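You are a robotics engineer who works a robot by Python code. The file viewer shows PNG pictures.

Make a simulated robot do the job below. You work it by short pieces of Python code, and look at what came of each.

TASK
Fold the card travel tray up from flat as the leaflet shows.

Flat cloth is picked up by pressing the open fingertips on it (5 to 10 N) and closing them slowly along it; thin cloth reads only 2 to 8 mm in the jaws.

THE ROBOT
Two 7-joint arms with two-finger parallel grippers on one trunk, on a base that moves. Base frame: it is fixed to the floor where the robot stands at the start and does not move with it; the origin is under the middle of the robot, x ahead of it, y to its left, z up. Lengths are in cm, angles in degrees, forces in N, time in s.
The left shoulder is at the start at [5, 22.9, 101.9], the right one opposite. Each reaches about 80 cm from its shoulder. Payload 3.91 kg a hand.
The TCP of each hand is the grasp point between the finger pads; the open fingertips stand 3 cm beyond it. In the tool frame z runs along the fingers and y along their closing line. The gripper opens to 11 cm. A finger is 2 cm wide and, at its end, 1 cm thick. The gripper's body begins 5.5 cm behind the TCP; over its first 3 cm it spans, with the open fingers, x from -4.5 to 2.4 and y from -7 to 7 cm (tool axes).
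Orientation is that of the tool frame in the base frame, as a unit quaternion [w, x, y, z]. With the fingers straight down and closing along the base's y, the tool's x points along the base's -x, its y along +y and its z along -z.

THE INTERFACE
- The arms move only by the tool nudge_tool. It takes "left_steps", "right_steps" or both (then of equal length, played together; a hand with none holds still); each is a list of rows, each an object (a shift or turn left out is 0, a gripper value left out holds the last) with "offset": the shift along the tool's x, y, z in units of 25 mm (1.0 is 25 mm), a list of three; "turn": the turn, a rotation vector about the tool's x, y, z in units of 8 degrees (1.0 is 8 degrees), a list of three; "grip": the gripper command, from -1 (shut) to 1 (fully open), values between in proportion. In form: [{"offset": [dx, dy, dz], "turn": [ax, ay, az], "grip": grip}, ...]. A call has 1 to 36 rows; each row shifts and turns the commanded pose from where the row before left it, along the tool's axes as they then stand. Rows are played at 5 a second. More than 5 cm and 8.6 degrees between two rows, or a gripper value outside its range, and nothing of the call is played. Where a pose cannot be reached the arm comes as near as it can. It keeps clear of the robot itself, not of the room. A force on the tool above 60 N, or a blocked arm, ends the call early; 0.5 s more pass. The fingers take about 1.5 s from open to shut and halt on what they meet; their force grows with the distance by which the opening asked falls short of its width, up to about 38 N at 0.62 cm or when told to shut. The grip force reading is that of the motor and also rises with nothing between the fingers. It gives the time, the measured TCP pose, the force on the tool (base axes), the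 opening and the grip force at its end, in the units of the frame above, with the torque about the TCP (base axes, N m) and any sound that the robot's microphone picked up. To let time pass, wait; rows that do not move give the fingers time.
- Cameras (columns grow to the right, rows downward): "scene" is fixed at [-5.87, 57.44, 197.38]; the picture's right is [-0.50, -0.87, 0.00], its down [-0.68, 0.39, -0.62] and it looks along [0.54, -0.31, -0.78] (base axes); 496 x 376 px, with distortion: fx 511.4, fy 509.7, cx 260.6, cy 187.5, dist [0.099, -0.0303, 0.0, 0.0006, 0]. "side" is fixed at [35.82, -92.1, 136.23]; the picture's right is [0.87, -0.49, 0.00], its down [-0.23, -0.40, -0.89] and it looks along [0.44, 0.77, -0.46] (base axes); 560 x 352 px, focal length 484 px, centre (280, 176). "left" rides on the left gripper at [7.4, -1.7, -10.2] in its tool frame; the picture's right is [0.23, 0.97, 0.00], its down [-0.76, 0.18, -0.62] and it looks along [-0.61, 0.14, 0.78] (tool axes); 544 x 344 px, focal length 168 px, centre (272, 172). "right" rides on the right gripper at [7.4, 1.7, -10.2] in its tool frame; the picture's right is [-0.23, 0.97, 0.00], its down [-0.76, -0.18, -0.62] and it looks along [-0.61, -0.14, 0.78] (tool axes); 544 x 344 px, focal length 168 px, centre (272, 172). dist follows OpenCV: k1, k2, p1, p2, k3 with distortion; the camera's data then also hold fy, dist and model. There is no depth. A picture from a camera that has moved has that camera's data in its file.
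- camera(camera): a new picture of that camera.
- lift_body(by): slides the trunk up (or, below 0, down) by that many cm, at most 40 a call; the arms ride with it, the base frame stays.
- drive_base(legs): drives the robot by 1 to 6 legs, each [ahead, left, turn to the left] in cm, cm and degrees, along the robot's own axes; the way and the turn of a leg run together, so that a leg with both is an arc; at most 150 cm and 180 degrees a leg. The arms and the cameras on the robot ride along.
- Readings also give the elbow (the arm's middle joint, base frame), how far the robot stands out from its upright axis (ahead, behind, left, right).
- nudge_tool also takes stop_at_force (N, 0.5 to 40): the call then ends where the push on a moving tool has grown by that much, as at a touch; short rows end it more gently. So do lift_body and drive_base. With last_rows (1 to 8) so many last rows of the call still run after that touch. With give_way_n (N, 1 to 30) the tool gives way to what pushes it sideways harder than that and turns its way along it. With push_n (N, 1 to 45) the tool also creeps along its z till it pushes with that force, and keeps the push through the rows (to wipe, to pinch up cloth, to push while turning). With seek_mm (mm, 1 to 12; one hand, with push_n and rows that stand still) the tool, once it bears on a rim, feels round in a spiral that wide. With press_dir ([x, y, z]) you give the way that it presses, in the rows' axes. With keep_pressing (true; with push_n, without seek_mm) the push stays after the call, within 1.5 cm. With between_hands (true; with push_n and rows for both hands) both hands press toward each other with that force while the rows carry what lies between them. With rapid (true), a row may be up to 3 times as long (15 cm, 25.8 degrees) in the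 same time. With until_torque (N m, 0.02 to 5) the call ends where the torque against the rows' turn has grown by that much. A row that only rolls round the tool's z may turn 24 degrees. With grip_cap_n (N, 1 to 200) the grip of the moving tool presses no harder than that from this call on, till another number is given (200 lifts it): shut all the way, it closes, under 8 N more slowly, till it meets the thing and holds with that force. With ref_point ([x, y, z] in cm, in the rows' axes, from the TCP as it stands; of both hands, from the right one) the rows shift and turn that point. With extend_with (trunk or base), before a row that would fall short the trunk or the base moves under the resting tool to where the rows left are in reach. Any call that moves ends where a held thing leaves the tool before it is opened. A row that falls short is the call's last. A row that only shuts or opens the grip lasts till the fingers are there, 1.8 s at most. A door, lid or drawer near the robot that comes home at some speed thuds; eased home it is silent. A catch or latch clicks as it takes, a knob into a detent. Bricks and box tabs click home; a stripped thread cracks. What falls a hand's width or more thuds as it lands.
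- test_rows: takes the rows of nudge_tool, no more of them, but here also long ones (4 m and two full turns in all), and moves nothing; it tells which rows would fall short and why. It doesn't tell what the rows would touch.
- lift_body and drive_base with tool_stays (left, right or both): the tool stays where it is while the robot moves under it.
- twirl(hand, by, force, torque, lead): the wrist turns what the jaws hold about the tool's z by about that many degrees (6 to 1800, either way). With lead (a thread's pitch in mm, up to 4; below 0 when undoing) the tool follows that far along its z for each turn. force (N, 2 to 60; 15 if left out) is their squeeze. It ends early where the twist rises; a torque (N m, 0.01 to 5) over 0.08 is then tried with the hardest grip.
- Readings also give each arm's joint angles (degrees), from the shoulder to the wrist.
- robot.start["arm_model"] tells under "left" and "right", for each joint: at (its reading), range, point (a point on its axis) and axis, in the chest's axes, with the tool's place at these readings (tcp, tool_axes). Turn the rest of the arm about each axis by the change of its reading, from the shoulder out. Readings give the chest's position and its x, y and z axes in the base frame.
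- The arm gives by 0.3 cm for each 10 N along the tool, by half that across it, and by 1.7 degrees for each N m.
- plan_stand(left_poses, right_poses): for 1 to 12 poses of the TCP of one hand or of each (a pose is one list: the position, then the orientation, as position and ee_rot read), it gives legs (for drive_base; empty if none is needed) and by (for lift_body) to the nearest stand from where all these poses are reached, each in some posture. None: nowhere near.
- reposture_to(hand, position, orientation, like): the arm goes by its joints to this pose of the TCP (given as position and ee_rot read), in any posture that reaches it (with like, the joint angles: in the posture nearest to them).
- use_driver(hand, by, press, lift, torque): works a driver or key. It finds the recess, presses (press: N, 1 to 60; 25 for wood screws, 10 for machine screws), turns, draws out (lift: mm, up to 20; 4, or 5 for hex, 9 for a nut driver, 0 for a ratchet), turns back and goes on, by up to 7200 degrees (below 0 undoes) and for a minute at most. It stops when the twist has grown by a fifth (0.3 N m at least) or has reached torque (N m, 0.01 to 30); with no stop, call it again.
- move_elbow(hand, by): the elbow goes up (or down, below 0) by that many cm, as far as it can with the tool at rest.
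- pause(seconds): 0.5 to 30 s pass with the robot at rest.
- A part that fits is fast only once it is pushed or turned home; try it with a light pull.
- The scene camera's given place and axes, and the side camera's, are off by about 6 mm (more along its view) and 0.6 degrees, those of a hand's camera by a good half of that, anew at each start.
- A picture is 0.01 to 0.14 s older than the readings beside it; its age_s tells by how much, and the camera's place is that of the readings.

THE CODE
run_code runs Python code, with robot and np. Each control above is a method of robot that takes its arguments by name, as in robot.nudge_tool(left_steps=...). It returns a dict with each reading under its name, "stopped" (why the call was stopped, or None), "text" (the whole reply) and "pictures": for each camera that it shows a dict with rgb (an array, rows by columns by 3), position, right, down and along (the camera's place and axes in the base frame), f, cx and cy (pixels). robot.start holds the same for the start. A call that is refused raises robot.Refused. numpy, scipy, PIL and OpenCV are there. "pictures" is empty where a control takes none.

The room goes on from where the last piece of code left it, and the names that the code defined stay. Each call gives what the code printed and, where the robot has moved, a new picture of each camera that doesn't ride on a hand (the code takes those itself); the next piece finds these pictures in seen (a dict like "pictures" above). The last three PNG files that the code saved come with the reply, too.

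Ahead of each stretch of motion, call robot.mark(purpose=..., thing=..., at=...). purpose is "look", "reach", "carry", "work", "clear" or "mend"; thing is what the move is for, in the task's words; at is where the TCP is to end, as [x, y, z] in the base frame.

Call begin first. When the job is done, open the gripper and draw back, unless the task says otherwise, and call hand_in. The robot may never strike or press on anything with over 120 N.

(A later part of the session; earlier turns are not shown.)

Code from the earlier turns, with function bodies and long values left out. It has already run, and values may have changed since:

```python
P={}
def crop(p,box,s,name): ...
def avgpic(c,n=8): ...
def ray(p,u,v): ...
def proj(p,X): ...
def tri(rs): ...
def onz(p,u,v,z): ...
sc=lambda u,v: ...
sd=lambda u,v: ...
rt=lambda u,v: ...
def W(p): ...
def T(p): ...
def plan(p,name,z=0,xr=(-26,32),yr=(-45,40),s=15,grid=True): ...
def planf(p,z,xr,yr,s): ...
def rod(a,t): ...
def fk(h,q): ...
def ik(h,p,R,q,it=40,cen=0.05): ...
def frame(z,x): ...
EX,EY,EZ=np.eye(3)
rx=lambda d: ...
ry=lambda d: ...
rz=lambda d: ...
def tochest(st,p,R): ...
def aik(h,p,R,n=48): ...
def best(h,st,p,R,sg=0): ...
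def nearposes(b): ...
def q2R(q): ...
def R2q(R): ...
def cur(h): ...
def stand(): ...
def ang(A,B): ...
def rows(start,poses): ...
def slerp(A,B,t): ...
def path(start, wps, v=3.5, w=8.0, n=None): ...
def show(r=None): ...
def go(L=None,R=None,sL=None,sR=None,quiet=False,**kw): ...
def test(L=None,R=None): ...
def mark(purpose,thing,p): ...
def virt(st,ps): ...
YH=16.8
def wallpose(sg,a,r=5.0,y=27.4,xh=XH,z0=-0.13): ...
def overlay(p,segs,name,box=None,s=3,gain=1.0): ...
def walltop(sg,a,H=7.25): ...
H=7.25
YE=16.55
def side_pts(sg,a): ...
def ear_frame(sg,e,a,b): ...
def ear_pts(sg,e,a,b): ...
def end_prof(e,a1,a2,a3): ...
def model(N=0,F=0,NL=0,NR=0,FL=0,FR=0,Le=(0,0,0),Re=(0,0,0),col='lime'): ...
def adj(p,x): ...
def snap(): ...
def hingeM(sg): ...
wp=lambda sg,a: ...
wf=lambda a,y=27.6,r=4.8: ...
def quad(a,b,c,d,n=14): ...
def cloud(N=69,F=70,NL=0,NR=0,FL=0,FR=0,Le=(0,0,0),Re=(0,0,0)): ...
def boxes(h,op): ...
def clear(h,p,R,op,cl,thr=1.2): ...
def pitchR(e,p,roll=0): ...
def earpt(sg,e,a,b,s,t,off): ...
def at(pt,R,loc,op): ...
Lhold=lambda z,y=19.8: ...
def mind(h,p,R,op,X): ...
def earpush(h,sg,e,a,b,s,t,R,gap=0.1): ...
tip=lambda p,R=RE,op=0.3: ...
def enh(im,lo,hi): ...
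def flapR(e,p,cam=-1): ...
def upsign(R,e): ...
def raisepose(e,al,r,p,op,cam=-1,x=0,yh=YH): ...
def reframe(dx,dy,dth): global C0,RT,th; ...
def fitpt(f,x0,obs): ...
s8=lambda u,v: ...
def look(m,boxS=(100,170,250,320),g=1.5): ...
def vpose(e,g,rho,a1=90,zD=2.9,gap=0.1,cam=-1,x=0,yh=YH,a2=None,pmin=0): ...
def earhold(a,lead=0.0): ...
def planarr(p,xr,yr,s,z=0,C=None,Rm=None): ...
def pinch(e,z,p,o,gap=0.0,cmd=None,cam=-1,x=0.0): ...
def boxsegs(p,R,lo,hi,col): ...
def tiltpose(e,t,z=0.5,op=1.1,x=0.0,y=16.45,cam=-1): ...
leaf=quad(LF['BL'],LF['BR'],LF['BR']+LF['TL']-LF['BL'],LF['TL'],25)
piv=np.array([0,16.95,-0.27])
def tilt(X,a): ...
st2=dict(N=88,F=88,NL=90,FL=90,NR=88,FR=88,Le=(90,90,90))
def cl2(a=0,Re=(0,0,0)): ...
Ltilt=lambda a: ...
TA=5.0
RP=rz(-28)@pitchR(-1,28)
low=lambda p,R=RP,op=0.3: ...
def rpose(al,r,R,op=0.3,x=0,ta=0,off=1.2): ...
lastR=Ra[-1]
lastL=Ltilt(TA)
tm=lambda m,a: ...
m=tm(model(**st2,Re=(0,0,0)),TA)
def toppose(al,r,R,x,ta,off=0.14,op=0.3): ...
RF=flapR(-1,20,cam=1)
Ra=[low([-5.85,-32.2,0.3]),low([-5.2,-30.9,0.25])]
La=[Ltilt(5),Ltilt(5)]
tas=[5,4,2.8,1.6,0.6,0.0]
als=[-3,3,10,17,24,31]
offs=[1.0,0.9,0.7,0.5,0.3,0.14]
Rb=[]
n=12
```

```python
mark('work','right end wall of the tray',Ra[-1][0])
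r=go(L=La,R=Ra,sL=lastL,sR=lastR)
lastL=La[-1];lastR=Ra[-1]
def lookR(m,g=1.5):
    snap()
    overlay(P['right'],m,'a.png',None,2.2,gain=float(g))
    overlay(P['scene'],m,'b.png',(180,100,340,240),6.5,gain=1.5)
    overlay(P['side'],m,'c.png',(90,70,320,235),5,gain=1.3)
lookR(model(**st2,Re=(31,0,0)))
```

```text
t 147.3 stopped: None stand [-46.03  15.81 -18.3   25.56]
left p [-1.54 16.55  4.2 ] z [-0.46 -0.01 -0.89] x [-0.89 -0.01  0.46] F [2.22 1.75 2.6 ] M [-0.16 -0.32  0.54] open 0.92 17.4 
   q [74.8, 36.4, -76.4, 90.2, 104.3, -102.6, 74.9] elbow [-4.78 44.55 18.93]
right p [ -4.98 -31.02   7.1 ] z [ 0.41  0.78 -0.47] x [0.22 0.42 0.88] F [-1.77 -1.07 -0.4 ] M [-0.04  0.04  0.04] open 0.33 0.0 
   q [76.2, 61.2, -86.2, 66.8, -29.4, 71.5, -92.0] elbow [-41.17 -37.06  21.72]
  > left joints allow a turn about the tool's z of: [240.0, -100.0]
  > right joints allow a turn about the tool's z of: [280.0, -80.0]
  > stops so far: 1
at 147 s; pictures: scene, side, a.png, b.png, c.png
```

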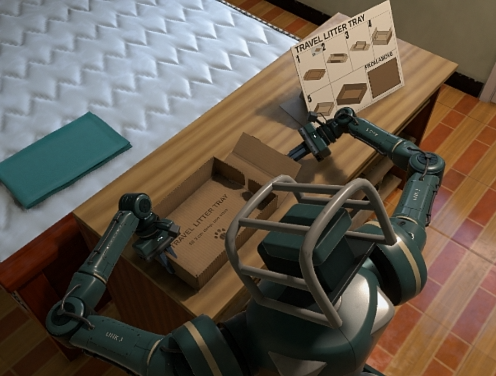

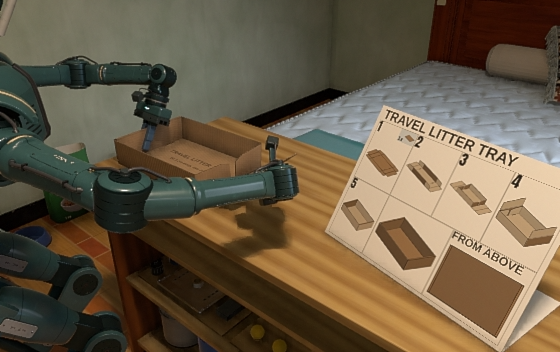

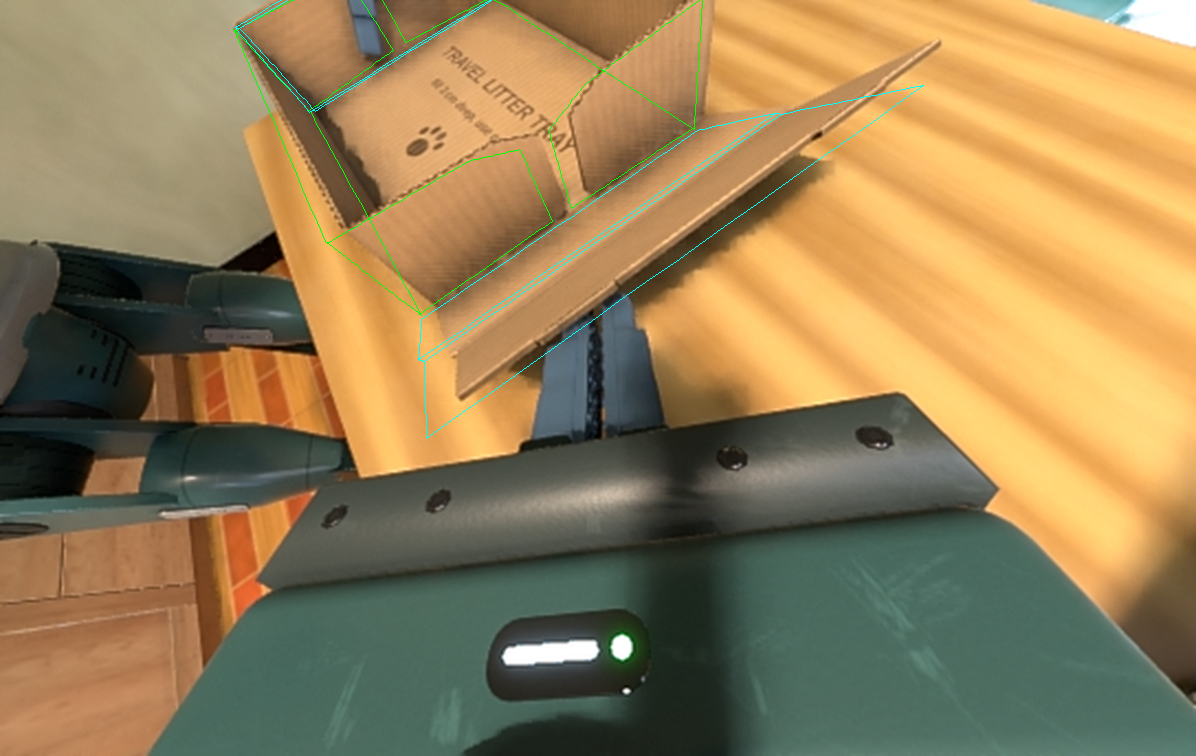

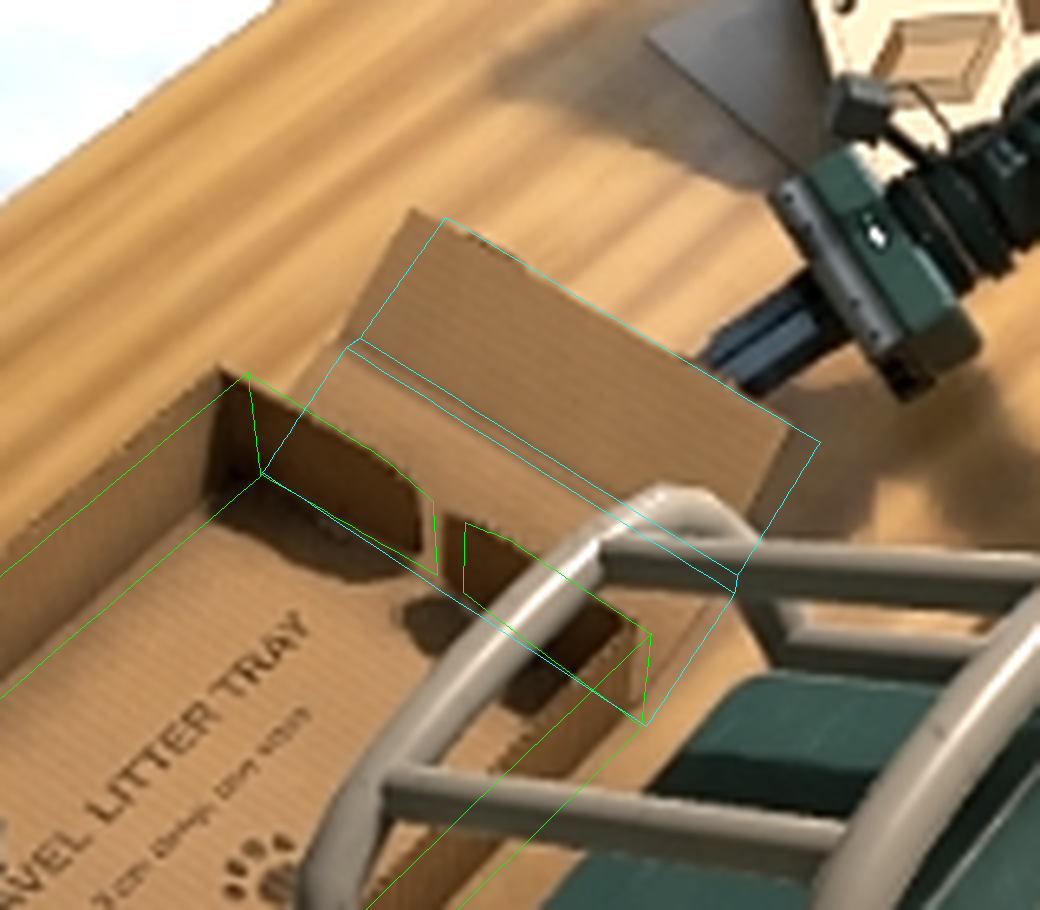

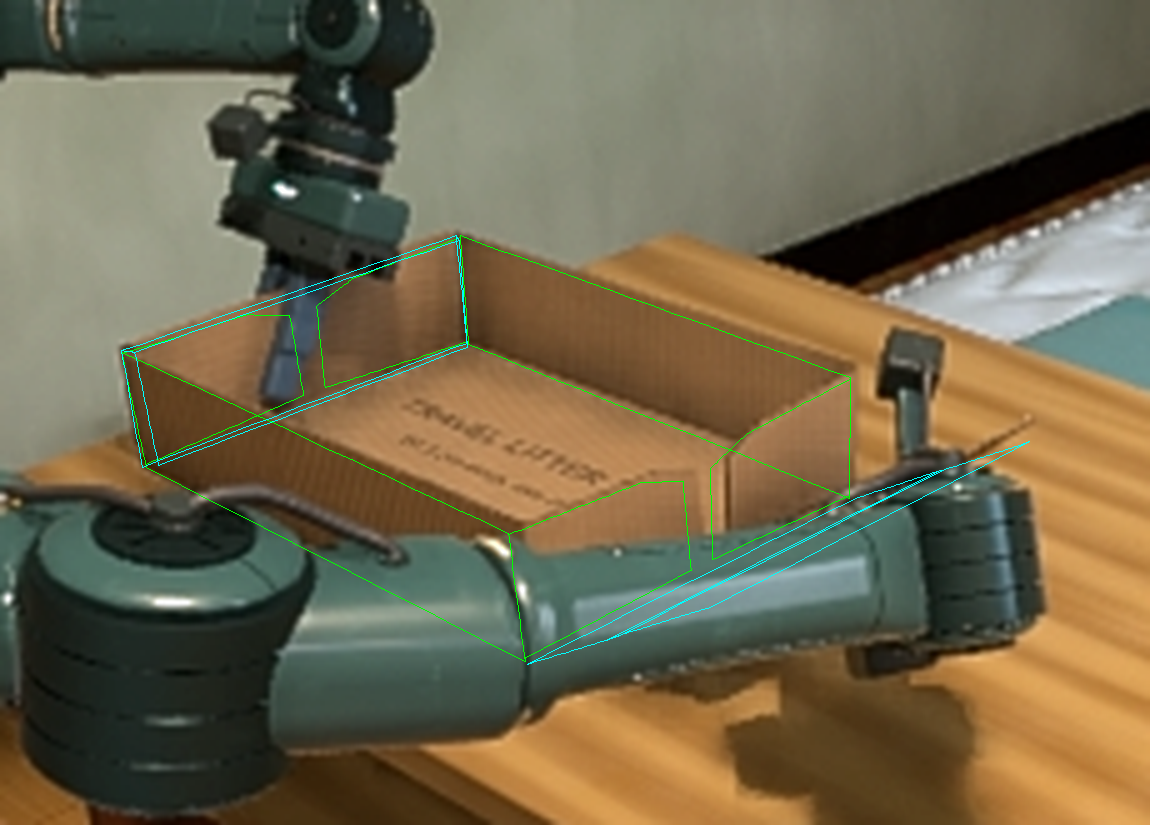

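```python
from scipy.optimize import least_squares
print(YE,piv)
def xf(X,yaw,ta,dx=0,dy=0):
    X=tilt(X,ta);c=np.array([-2,16.5,0]);return (X-c)@rz(yaw).T+c+np.array([dx,dy,0])
def feat(a1,a2,a3):
    pr=end_prof(-1,a1,a2,a3);o,u,n=side_pts(-1,88);o2,u2,n2=side_pts(1,88)
    return dict(fn=pr[3]-EX*11.15,ff=pr[3]+EX*11.15,sn=pr[1]-EX*11.75,sf=pr[1]+EX*11.75,bn=pr[0]-EX*11.75,bf=pr[0]+EX*11.75,tn=o-EY*YE+u*H,tf=o2-EY*YE+u2*H)
def fit(obs,x0):
    def res(v):
        F=feat(*v[2:5]);out=[]
        for c,k,uv in obs: out+=list(proj(P[c],W(xf(F[k],v[0],v[1],v[5],v[6]))[None])[0]-uv)
        return out+[(v[3]-v[4])*0.05,v[5]*4,v[6]*4]
    s=least_squares(res,x0);print('yaw,ta,a1,a2,a3,dx,dy',s.x,'res',np.round(s.fun,1));return s.x
A=lambda u,v:np.array([u,v])/2.2
B=lambda u,v:np.array([u,v])/6.5+[180,100]
C=lambda u,v:np.array([u,v])/5+[90,70]
obs=[('right','fn',A(459,398)),('right','ff',A(940,42)),('right','tn',A(343,226)),('right','bn',A(432,303)),('right','bf',A(706,117)),('right','sn',A(453,354)),
('scene','ff',B(411,208)),('scene','fn',B(790,428)),('scene','tf',B(218,366)),('side','tf',C(853,362)),('side','ff',C(1032,416))]
v=fit(obs,[1,1,20,10,10,0,0])
```

```text
16.55 [ 0.   16.95 -0.27]
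yaw,ta,a1,a2,a3,dx,dy [ 1.79  0.4  23.32  8.69  8.22  0.21  0.24] res [-0.5  0.8 -0.7 -0.3  0.1 -0.8  1.7  1.8 -0.4 -1.4 -0.3  0.2 -0.6 -0.2 -0.3 -0.8 -0.2 -0.1  0.5  0.2  0.7  0.6  0.   0.8  1. ]
at 147 s; pictures: none, as the robot has not moved
```

```python
XR=-4.5
c0=lastR[0]+lastR[1]@[0.95,-1.1,3];print(c0)
hinge=np.array([0,-YH+0.2,-0.13]);d0=c0-hinge;r0=np.hypot(d0[1],d0[2]);al0=np.degrees(np.arctan2(d0[2],-d0[1]));print(r0,al0)
RF=flapR(-1,18,cam=1)
Rb=[];n=12
for i in range(1,n+1):
    s=i/n;al=al0+s*(87-al0);R=slerp(RP,RF,s);op=0.3+max(0,i-5)/7*7.7
    a=np.radians(al);pt=hinge+(r0+s*(13.15-r0))*np.array([0,-np.cos(a),np.sin(a)]);pt[0]=c0[0]+s*(XR+0.95-c0[0])
    w=at(pt,R,[0.95,-(op/2+0.95),3],op);Rb.append(w)
    print(round(al),w[0],round(op,1),clear('right',*w,cl2(0,(al,0,0))),clear('right',*w,{'leaf':leaf},thr=5))
a2f=lambda g:np.interp(g,[100,118,154,188,240,270],[0,5,22,42,68,90])
for g,a1 in ((102,88),(114,90),(126,90),(138,90),(150,90)):
    w=vpose(-1,g,4.3,a1=a1,gap=0.25,cam=1,x=XR,a2=a2f(g),pmin=18,yh=YH-0.15);Rb.append(w)
    print(g,w[0],round(w[2],1),np.degrees(np.arcsin(-w[1][2,2])).round(),w[0]+w[1]@[0,w[2]/2,3],clear('right',*w,cl2(0,(a1,a2f(g),g-a1-a2f(g)))))
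test(None,Rb);
```

```text
[ -4.47 -27.76   6.6 ]
13.028796464886959 31.101003363497803
36 [ -4.87 -30.44   7.98] 0.3 ['f+/Rin 0.2', 'f-/Rin -0.2'] []
40 [ -4.8  -29.81   8.75] 0.3 ['f+/Rin 0.3', 'f-/Rin -0.2'] []
45 [ -4.74 -29.1    9.46] 0.3 ['f+/Rin 0.4', 'f-/Rin -0.2'] []
50 [ -4.69 -28.33  10.12] 0.3 ['f+/Rin 0.5', 'f-/Rin -0.2'] []
54 [ -4.64 -27.5   10.71] 0.3 ['f+/Rin 0.6', 'f-/Rin -0.1'] []
59 [ -4.27 -26.87  10.88] 1.4 ['f-/Rin -0.1'] []
64 [ -4.   -26.17  10.9 ] 2.5 ['f-/Rin -0.1'] []
68 [ -3.85 -25.41  10.77] 3.6 ['f-/Rin -0.1'] []
73 [ -3.81 -24.58  10.52] 4.7 ['f-/Rin -0.2'] []
78 [ -3.91 -23.67  10.16] 5.8 ['f-/Rin -0.2'] ['body/floor 5.0']
82 [ -4.14 -22.7    9.72] 6.9 ['f-/Rin -0.2'] ['f+/floor 4.4', 'body/floor 4.6']
87 [ -4.5  -21.67   9.22] 8.0 ['f-/Rin -0.2'] ['f+/floor 3.5', 'body/floor 4.3']
102 [ -4.5  -20.44   8.6 ] 9.2 18.0 [ -4.5  -19.02   3.28] ['f-/Rin -0.2']
114 [ -4.5  -19.25   8.4 ] 9.2 18.0 [ -4.5  -17.81   3.11] ['f+/NR 0.9', 'f+/Rout 0.9', 'f-/Rin -0.1']
126 [ -4.5  -18.42   8.12] 9.0 19.0 [ -4.5  -17.04   2.9 ] ['f+/NR 0.1', 'f+/Rout 0.1', 'f-/Rin -0.1']
138 [ -4.5  -17.92   8.12] 8.7 25.0 [ -4.5  -17.04   2.9 ] ['f+/NR 0.1', 'f+/Rout 0.1', 'f-/Rin -0.1']
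150 [ -4.5  -17.46   8.03] 8.4 31.0 [ -4.5  -17.04   2.9 ] ['f+/NR 0.1', 'f+/Rout 0.1', 'f-/Rin -0.0']
every row is in reach
at 147 s; pictures: scene, side
```

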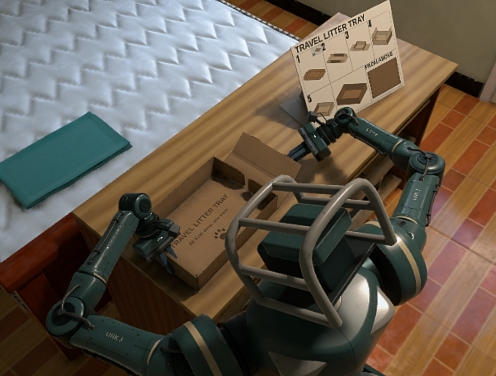

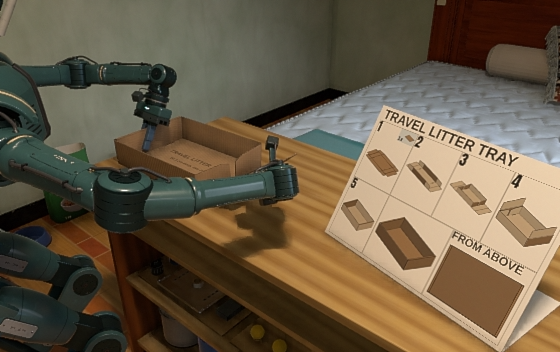

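```python
seq=Rb[:15]
mark('work','right end wall of the tray',seq[-1][0])
r=go(R=seq,sR=lastR)
lastR=seq[-1]
lookR(model(**st2,Re=(90,12,24)))
```

```text
t 151.0 stopped: None stand [-46.03  15.81 -18.3   25.31]
left p [-1.85 16.61  4.08] z [-0.46  0.   -0.89] x [-0.89 -0.    0.46] F [1.25 1.99 2.  ] M [-0.02 -0.34  0.2 ] open 0.92 18.0 
   q [75.0, 36.2, -76.5, 90.1, 104.3, -103.0, 74.6] elbow [-4.77 44.17 19.  ]
right p [ -4.69 -18.44   8.37] z [ 0.    0.95 -0.32] x [ 1.   -0.    0.01] F [-1.72 -3.31  1.9 ] M [0.18 0.01 0.1 ] open 8.91 0.4 
   q [83.3, 46.4, -100.1, 64.6, -15.6, 84.8, -15.0] elbow [-33.75 -34.53  22.18]
  > right joints allow a turn about the tool's z of: [200.0, -170.0]
  > stops so far: 1
at 151 s; pictures: scene, side, a.png, b.png, c.png
```

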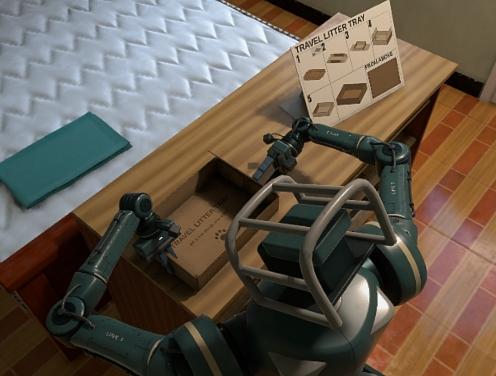

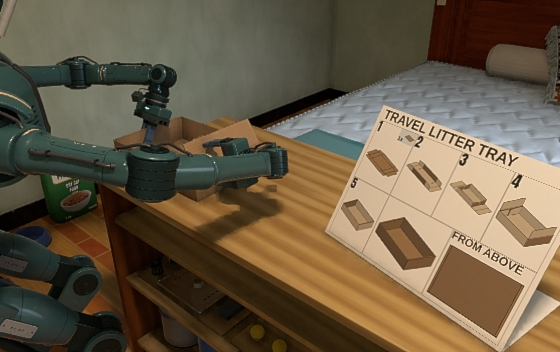

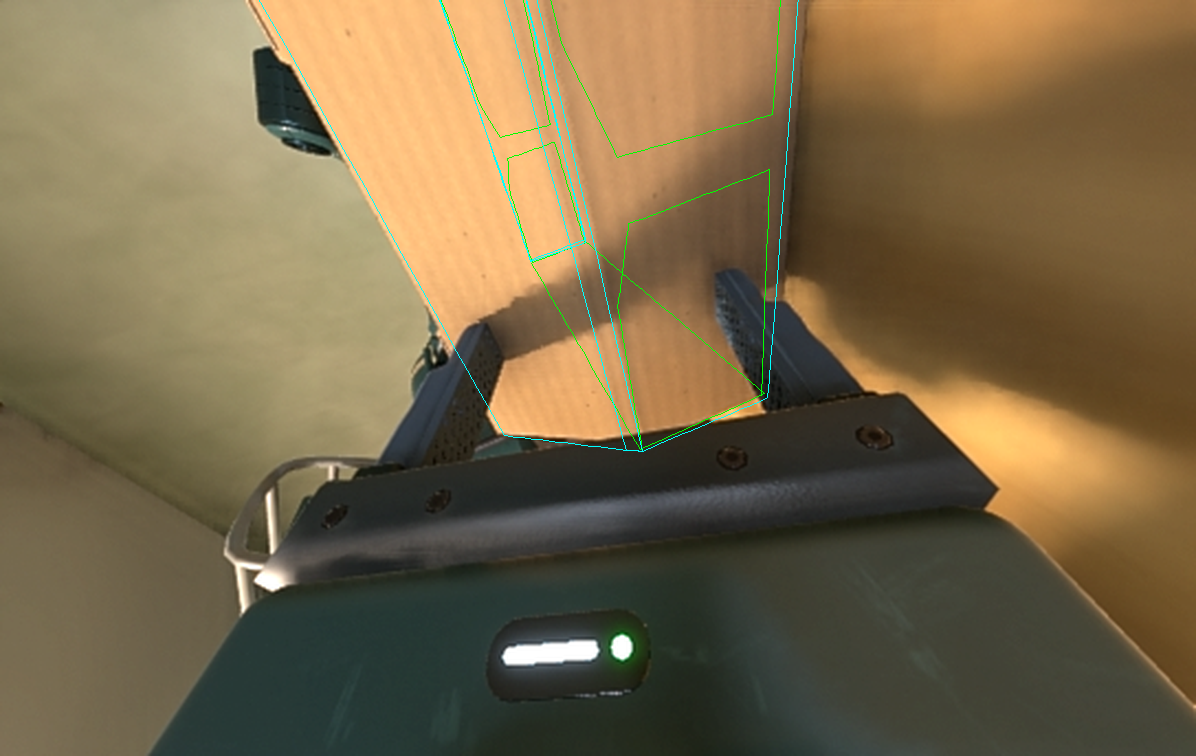

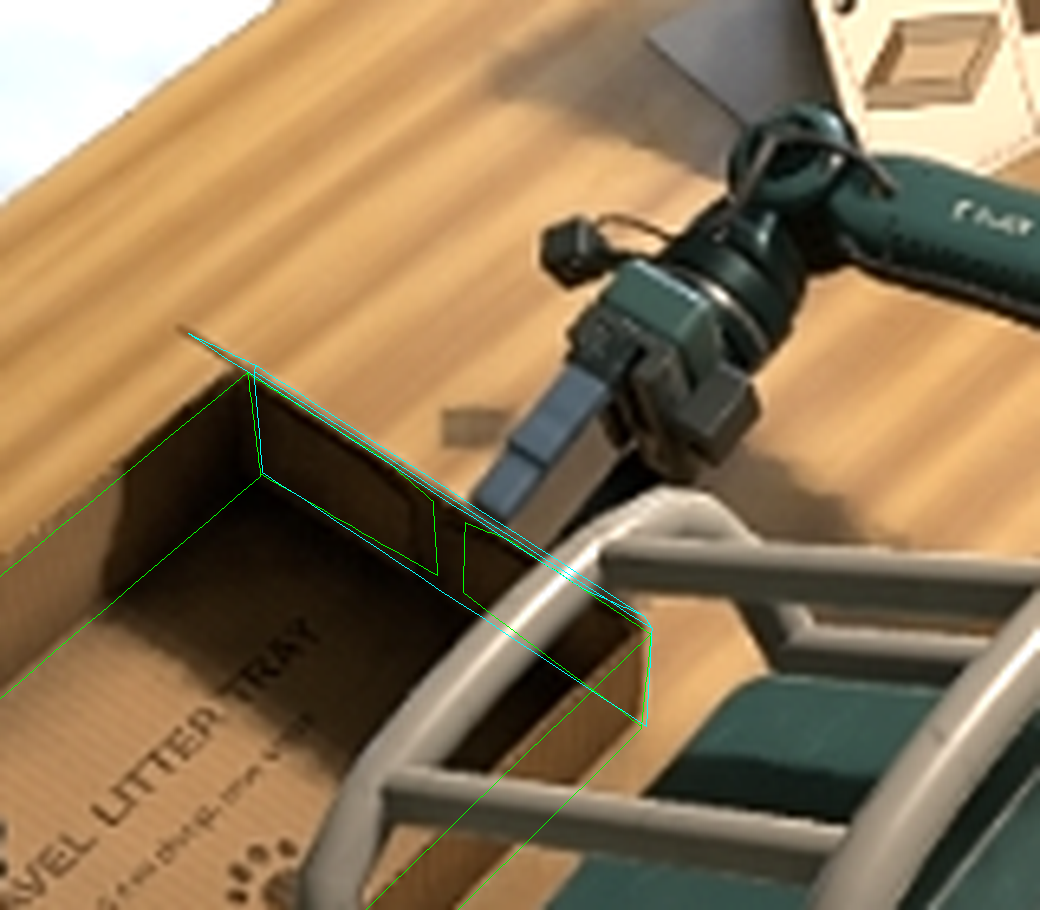

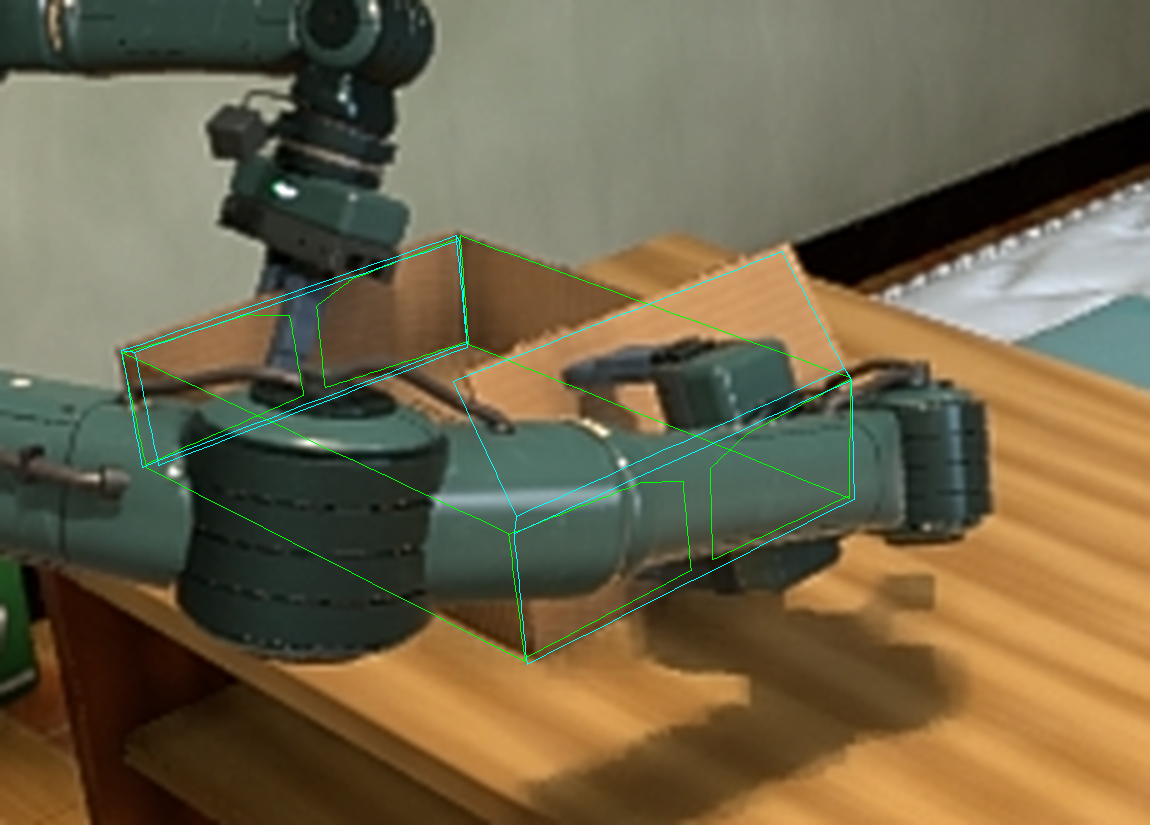

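```python
m=model(**st2,Re=(90,12,24))
overlay(P['left'],m,'a.png',None,2.2,gain=2.0)
overlay(P['scene'],[],'b.png',(200,140,295,225),11,gain=3.5)
uv=proj(P['left'],W(np.array([[-12,-17,0],[12,-17,0],[-12,-13,14],[12,-13,14]])));print(uv)
Rc=[]
for g in (138,150,162,174,186,198,210,222,233,242):
    w=vpose(-1,g,4.4,a1=90,gap=0.25,cam=1,x=XR,a2=a2f(g),pmin=18,yh=YH-0.1);Rc.append(w)
    print(g,w[0],round(w[2],1),np.degrees(np.arcsin(-w[1][2,2])).round(),w[0]+w[1]@[0,w[2]/2,3],w[0]+w[1]@[0,-w[2]/2,3],clear('right',*w,cl2(0,(90,a2f(g),g-90-a2f(g)))))
```

```text
[[ -261.78  -122.92]
 [ -159.06   243.16]
 [ 1576.17   864.04]
 [-5100.79  1841.66]]
138 [ -4.5  -17.93   8.16] 8.8 25.0 [ -4.5  -17.09   2.9 ] [ -4.5  -13.34  10.86] ['f+/NR 0.1', 'f+/Rout 0.2', 'f-/Rin -0.1']
150 [ -4.5  -17.46   8.07] 8.4 31.0 [ -4.5  -17.09   2.9 ] [ -4.5  -12.7   10.12] ['f+/NR 0.1', 'f+/Rout 0.2', 'f-/Rin -0.0']
162 [ -4.5  -17.04   7.9 ] 8.0 37.0 [ -4.5  -17.09   2.9 ] [ -4.5  -12.22   9.25] ['f+/NR 0.1', 'f+/Rout 0.2', 'f-/Rin -0.0']
174 [ -4.5  -16.68   7.68] 7.5 44.0 [ -4.5  -17.09   2.9 ] [ -4.5  -11.92   8.31] ['f+/NR 0.1', 'f+/Rout 0.2', 'f-/Rin 0.0']
186 [ -4.5  -16.39   7.41] 6.9 50.0 [ -4.5  -17.09   2.9 ] [ -4.5  -11.82   7.34] ['f+/NR 0.1', 'f+/Rout 0.2', 'f-/Rin 0.0']
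198 [ -4.5  -16.18   7.13] 6.2 56.0 [ -4.5  -17.09   2.9 ] [ -4.5  -11.92   6.37] ['f+/NR 0.1', 'f+/Rout 0.2', 'f-/Rin 0.0']
210 [ -4.5  -16.05   6.84] 5.5 62.0 [ -4.5  -17.09   2.9 ] [ -4.5  -12.22   5.46] ['f+/NR 0.1', 'f+/Rout 0.2', 'f-/Rin 0.1']
222 [ -4.5  -15.99   6.56] 4.7 68.0 [ -4.5  -17.09   2.9 ] [ -4.5  -12.69   4.64] ['f+/NR 0.1', 'f+/Rout 0.2', 'f-/Rin 0.1']
233 [ -4.5  -15.99   6.33] 4.0 74.0 [ -4.5  -17.09   2.9 ] [ -4.5  -13.26   3.98] ['f+/NR 0.1', 'f+/Rout 0.2', 'f-/Rin 0.1']
242 [ -4.5  -16.02   6.16] 3.3 79.0 [ -4.5  -17.09   2.9 ] [ -4.5  -13.81   3.53] ['f+/NR 0.1', 'f+/Rout 0.2', 'f-/Rin 0.1']
at 151 s; pictures: a.png, b.png
```

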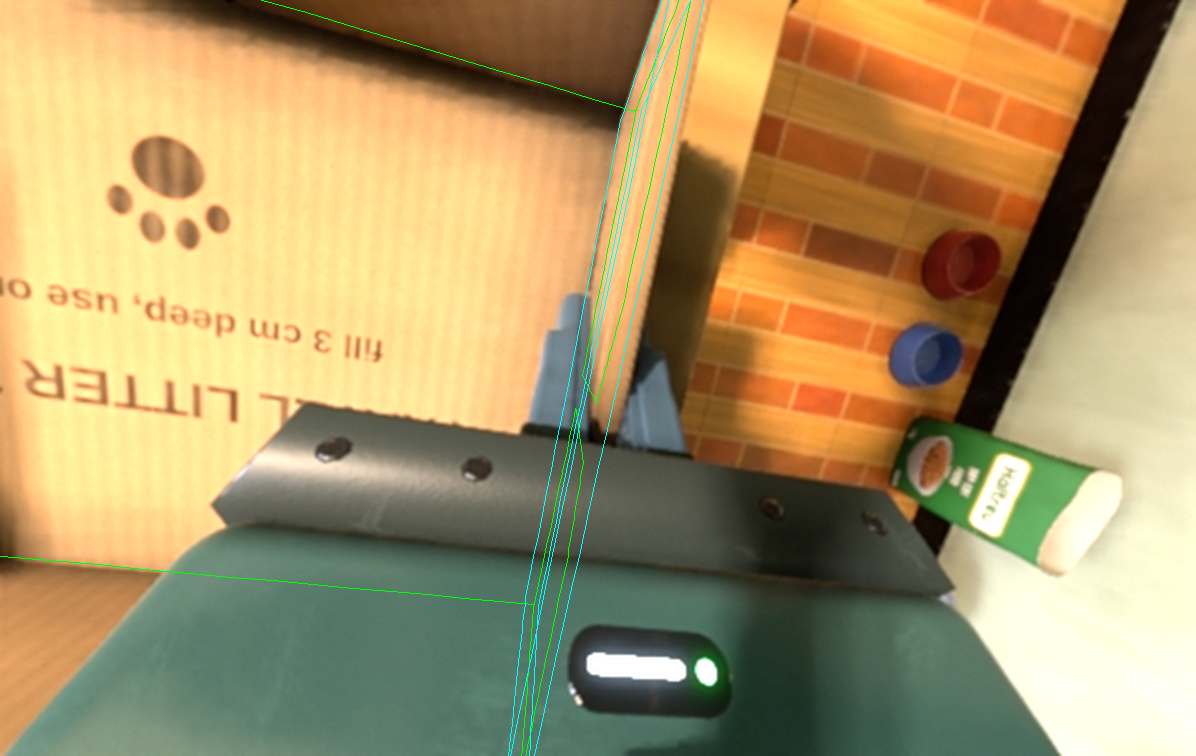

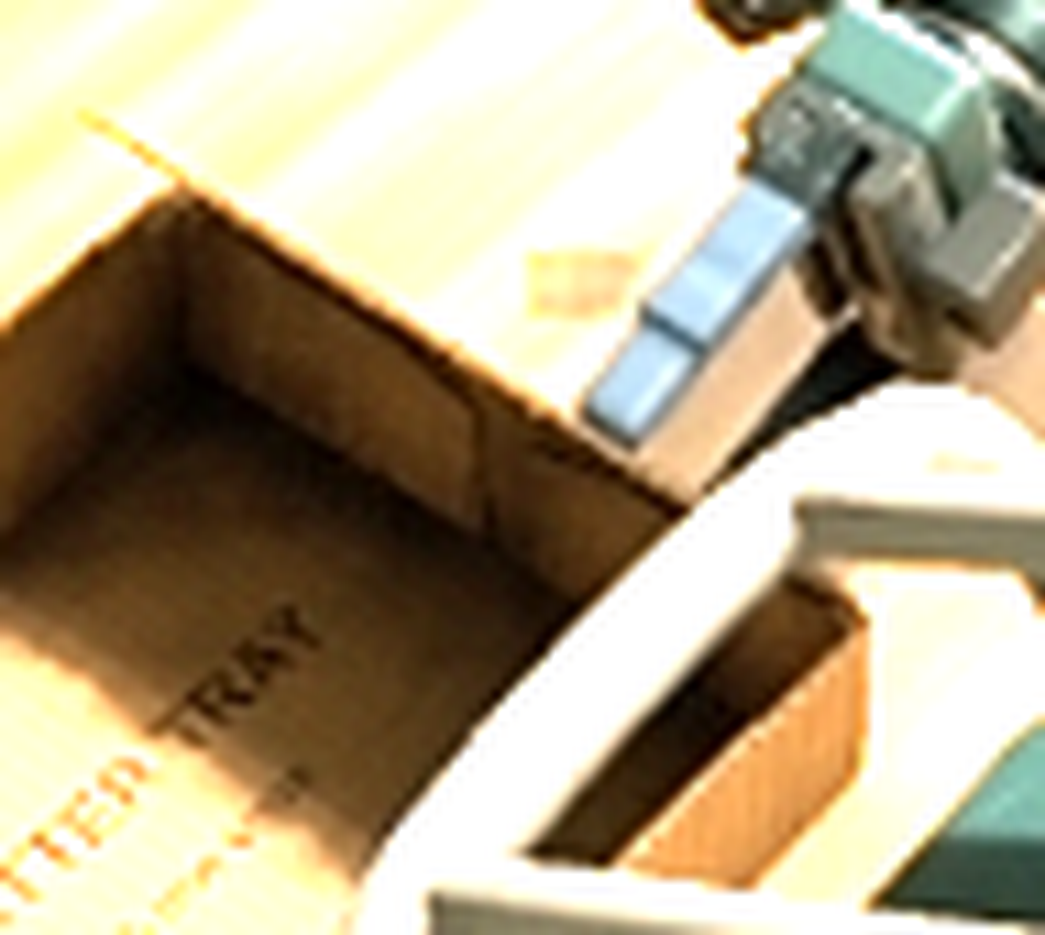

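```python
mark('work','right inner wall of the tray',Rc[-1][0])
r=go(R=Rc,sR=lastR,stop_at_force=12)
lastR=Rc[-1]
lookR(model(**st2,Re=(90,70,82)))
```

```text
t 154.1 stopped: stopped in row 10 (right hand): the held thing left the tool; the commanded pose is now the measured one stand [-46.04  15.8  -18.3   25.4 ]
left p [-1.89 16.58  4.08] z [-0.46 -0.   -0.89] x [-0.89 -0.01  0.46] F [ 0.41  1.45 -0.1 ] M [-0.03 -0.13  0.06] open 0.92 17.8 
   q [74.9, 36.3, -76.5, 90.4, 104.3, -102.8, 74.7] elbow [-5.08 44.06 18.86]
right p [ -4.47 -15.79   6.37] z [ 0.    0.19 -0.98] x [ 1. -0.  0.] F [ 1.41 -0.51  1.1 ] M [ 0.05 -0.08  0.02] open 3.43 2.3 
   q [111.6, 36.7, -122.1, 91.1, -62.2, 66.7, 24.9] elbow [-30.82 -31.32  34.06]
  > right joints allow a turn about the tool's z of: [160.0, -200.0]
  > stops so far: 1
  > stopped in row 10 (right hand): the held thing left the tool; the commanded pose is now the measured one
at 154 s; pictures: scene, side, a.png, b.png, c.png
```

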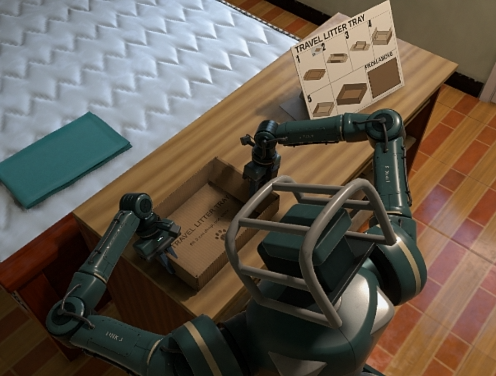

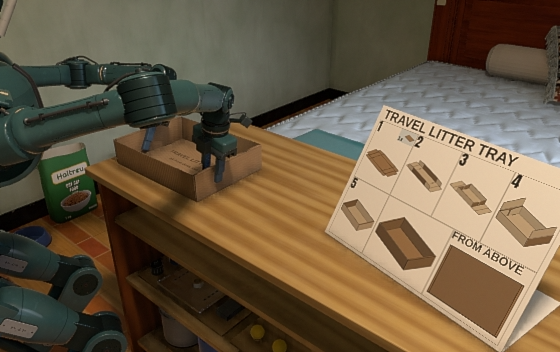

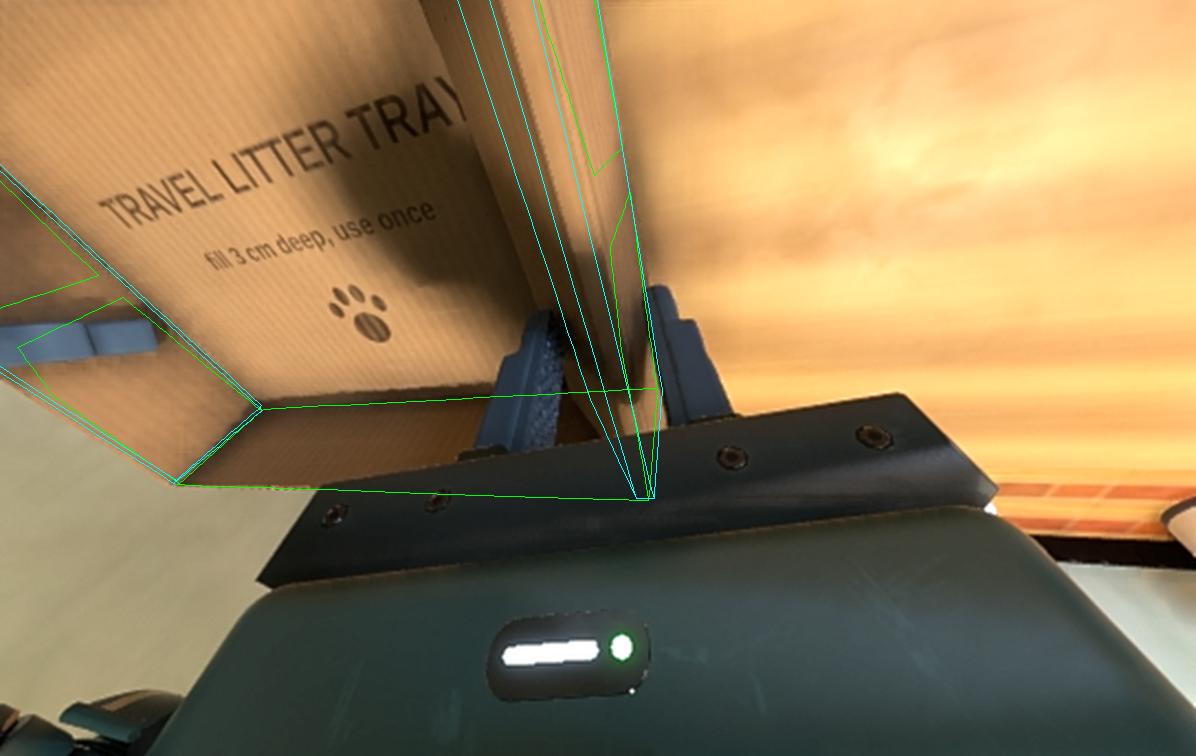

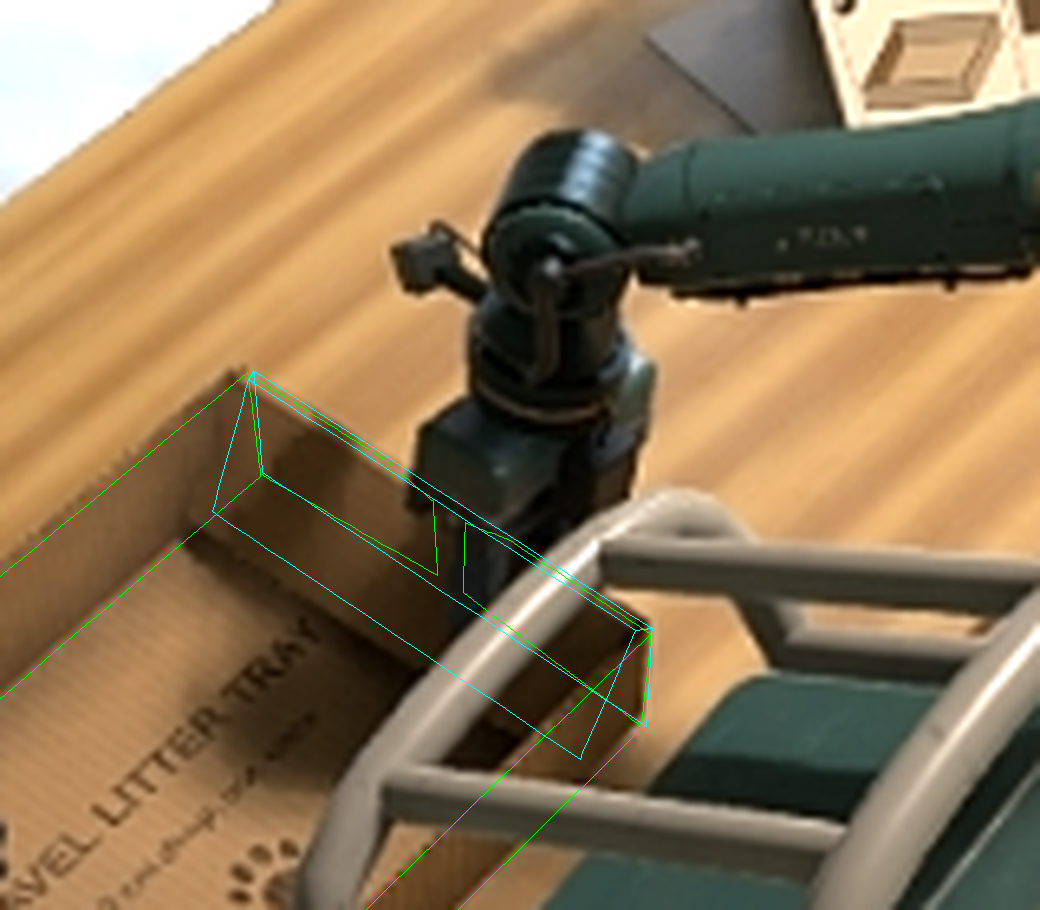

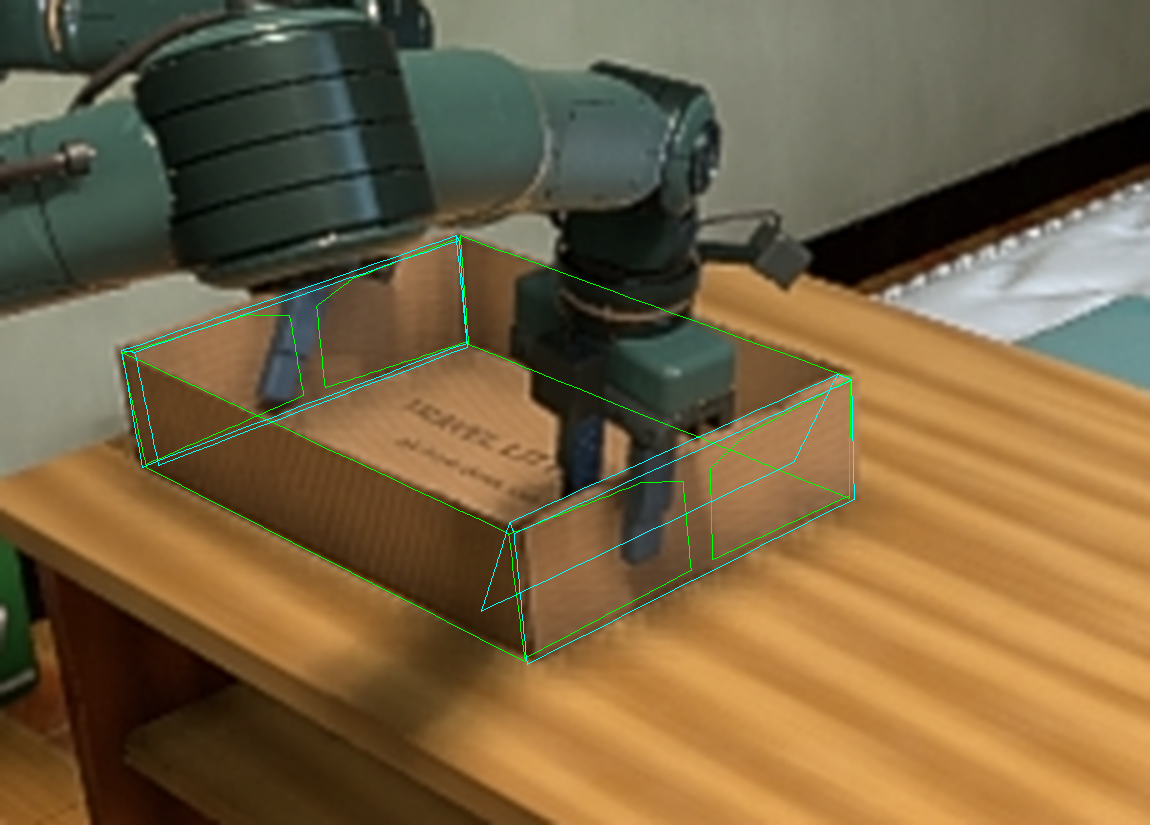

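```python
pc=lambda z,p,o,gap=0.0,cmd=None,x=XR:pinch(-1,z,p,o,gap,cmd,1,x)
Rd=[pc(2.5,82,3.8,0.0),pc(1.8,85,4.1,0.05),pc(1.2,88,4.1,0.05),pc(0.8,90,3.8,0.0)]
Rd+=[pc(0.8,p,o) for p,o in ((90,3.4),(89,3),(88,2.6),(86.5,2.2),(85.5,1.8),(86,1.4),(87.5,1.0))]
for w in Rd: print(w[0],w[2],w[0]+w[1]@[0,w[2]/2,3],w[0]+w[1]@[0,-w[2]/2,3])
mark('work','right inner wall of the tray',Rd[-1][0])
r=go(R=Rd,stop_at_force=15)
lastR=Rd[-1]
lookR(model(**st2,Re=(90,80,100)))
```

```text
[ -4.5  -15.48   5.74] 3.8 [ -4.5  -16.94   2.5 ] [ -4.5  -13.18   3.03]
[ -4.5  -15.21   4.97] 4.1 [ -4.5  -16.99   1.8 ] [ -4.5  -12.91   2.16]
[ -4.5  -15.05   4.27] 4.1 [ -4.5  -16.99   1.2 ] [ -4.5  -12.89   1.34]
[ -4.5  -15.04   3.8 ] 3.8 [ -4.5  -16.94   0.8 ] [ -4.5  -13.14   0.8 ]
[ -4.5  -15.24   3.8 ] 3.4 [ -4.5  -16.94   0.8 ] [ -4.5  -13.54   0.8 ]
[ -4.5  -15.49   3.83] 3 [ -4.5  -16.94   0.8 ] [ -4.5  -13.94   0.85]
[ -4.5  -15.75   3.84] 2.6 [ -4.5  -16.94   0.8 ] [ -4.5  -14.34   0.89]
[ -4.5  -16.03   3.86] 2.2 [ -4.5  -16.94   0.8 ] [ -4.5  -14.74   0.93]
[ -4.5  -16.28   3.86] 1.8 [ -4.5  -16.94   0.8 ] [ -4.5  -15.15   0.94]
[ -4.5  -16.45   3.84] 1.4 [ -4.5  -16.94   0.8 ] [ -4.5  -15.54   0.9 ]
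[ -4.5  -16.57   3.82] 1.0 [ -4.5  -16.94   0.8 ] [ -4.5  -15.94   0.84]
t 157.3 stopped: None stand [-46.04  15.8  -18.3   25.41]
left p [-1.7  16.49  4.18] z [-0.46 -0.   -0.89] x [-0.89 -0.    0.46] F [ 0.01 -2.34 -0.5 ] M [-0.08 -0.08  0.11] open 0.92 17.5 
   q [74.9, 36.3, -76.5, 90.4, 104.2, -102.6, 74.7] elbow [-5.08 44.06 18.86]
right p [ -4.44 -16.51   4.  ] z [ 0.01  0.04 -1.  ] x [1.   0.01 0.01] F [-0.07  2.47  4.9 ] M [ 0.15 -0.01  0.01] open 1.19 12.9 
   q [111.6, 33.4, -125.8, 92.5, -69.4, 65.3, 30.1] elbow [-29.36 -30.44  34.21]
  > right joints allow a turn about the tool's z of: [150.0, -200.0]
  > stops so far: 1
at 157 s; pictures: scene, side, a.png, b.png, c.png
```

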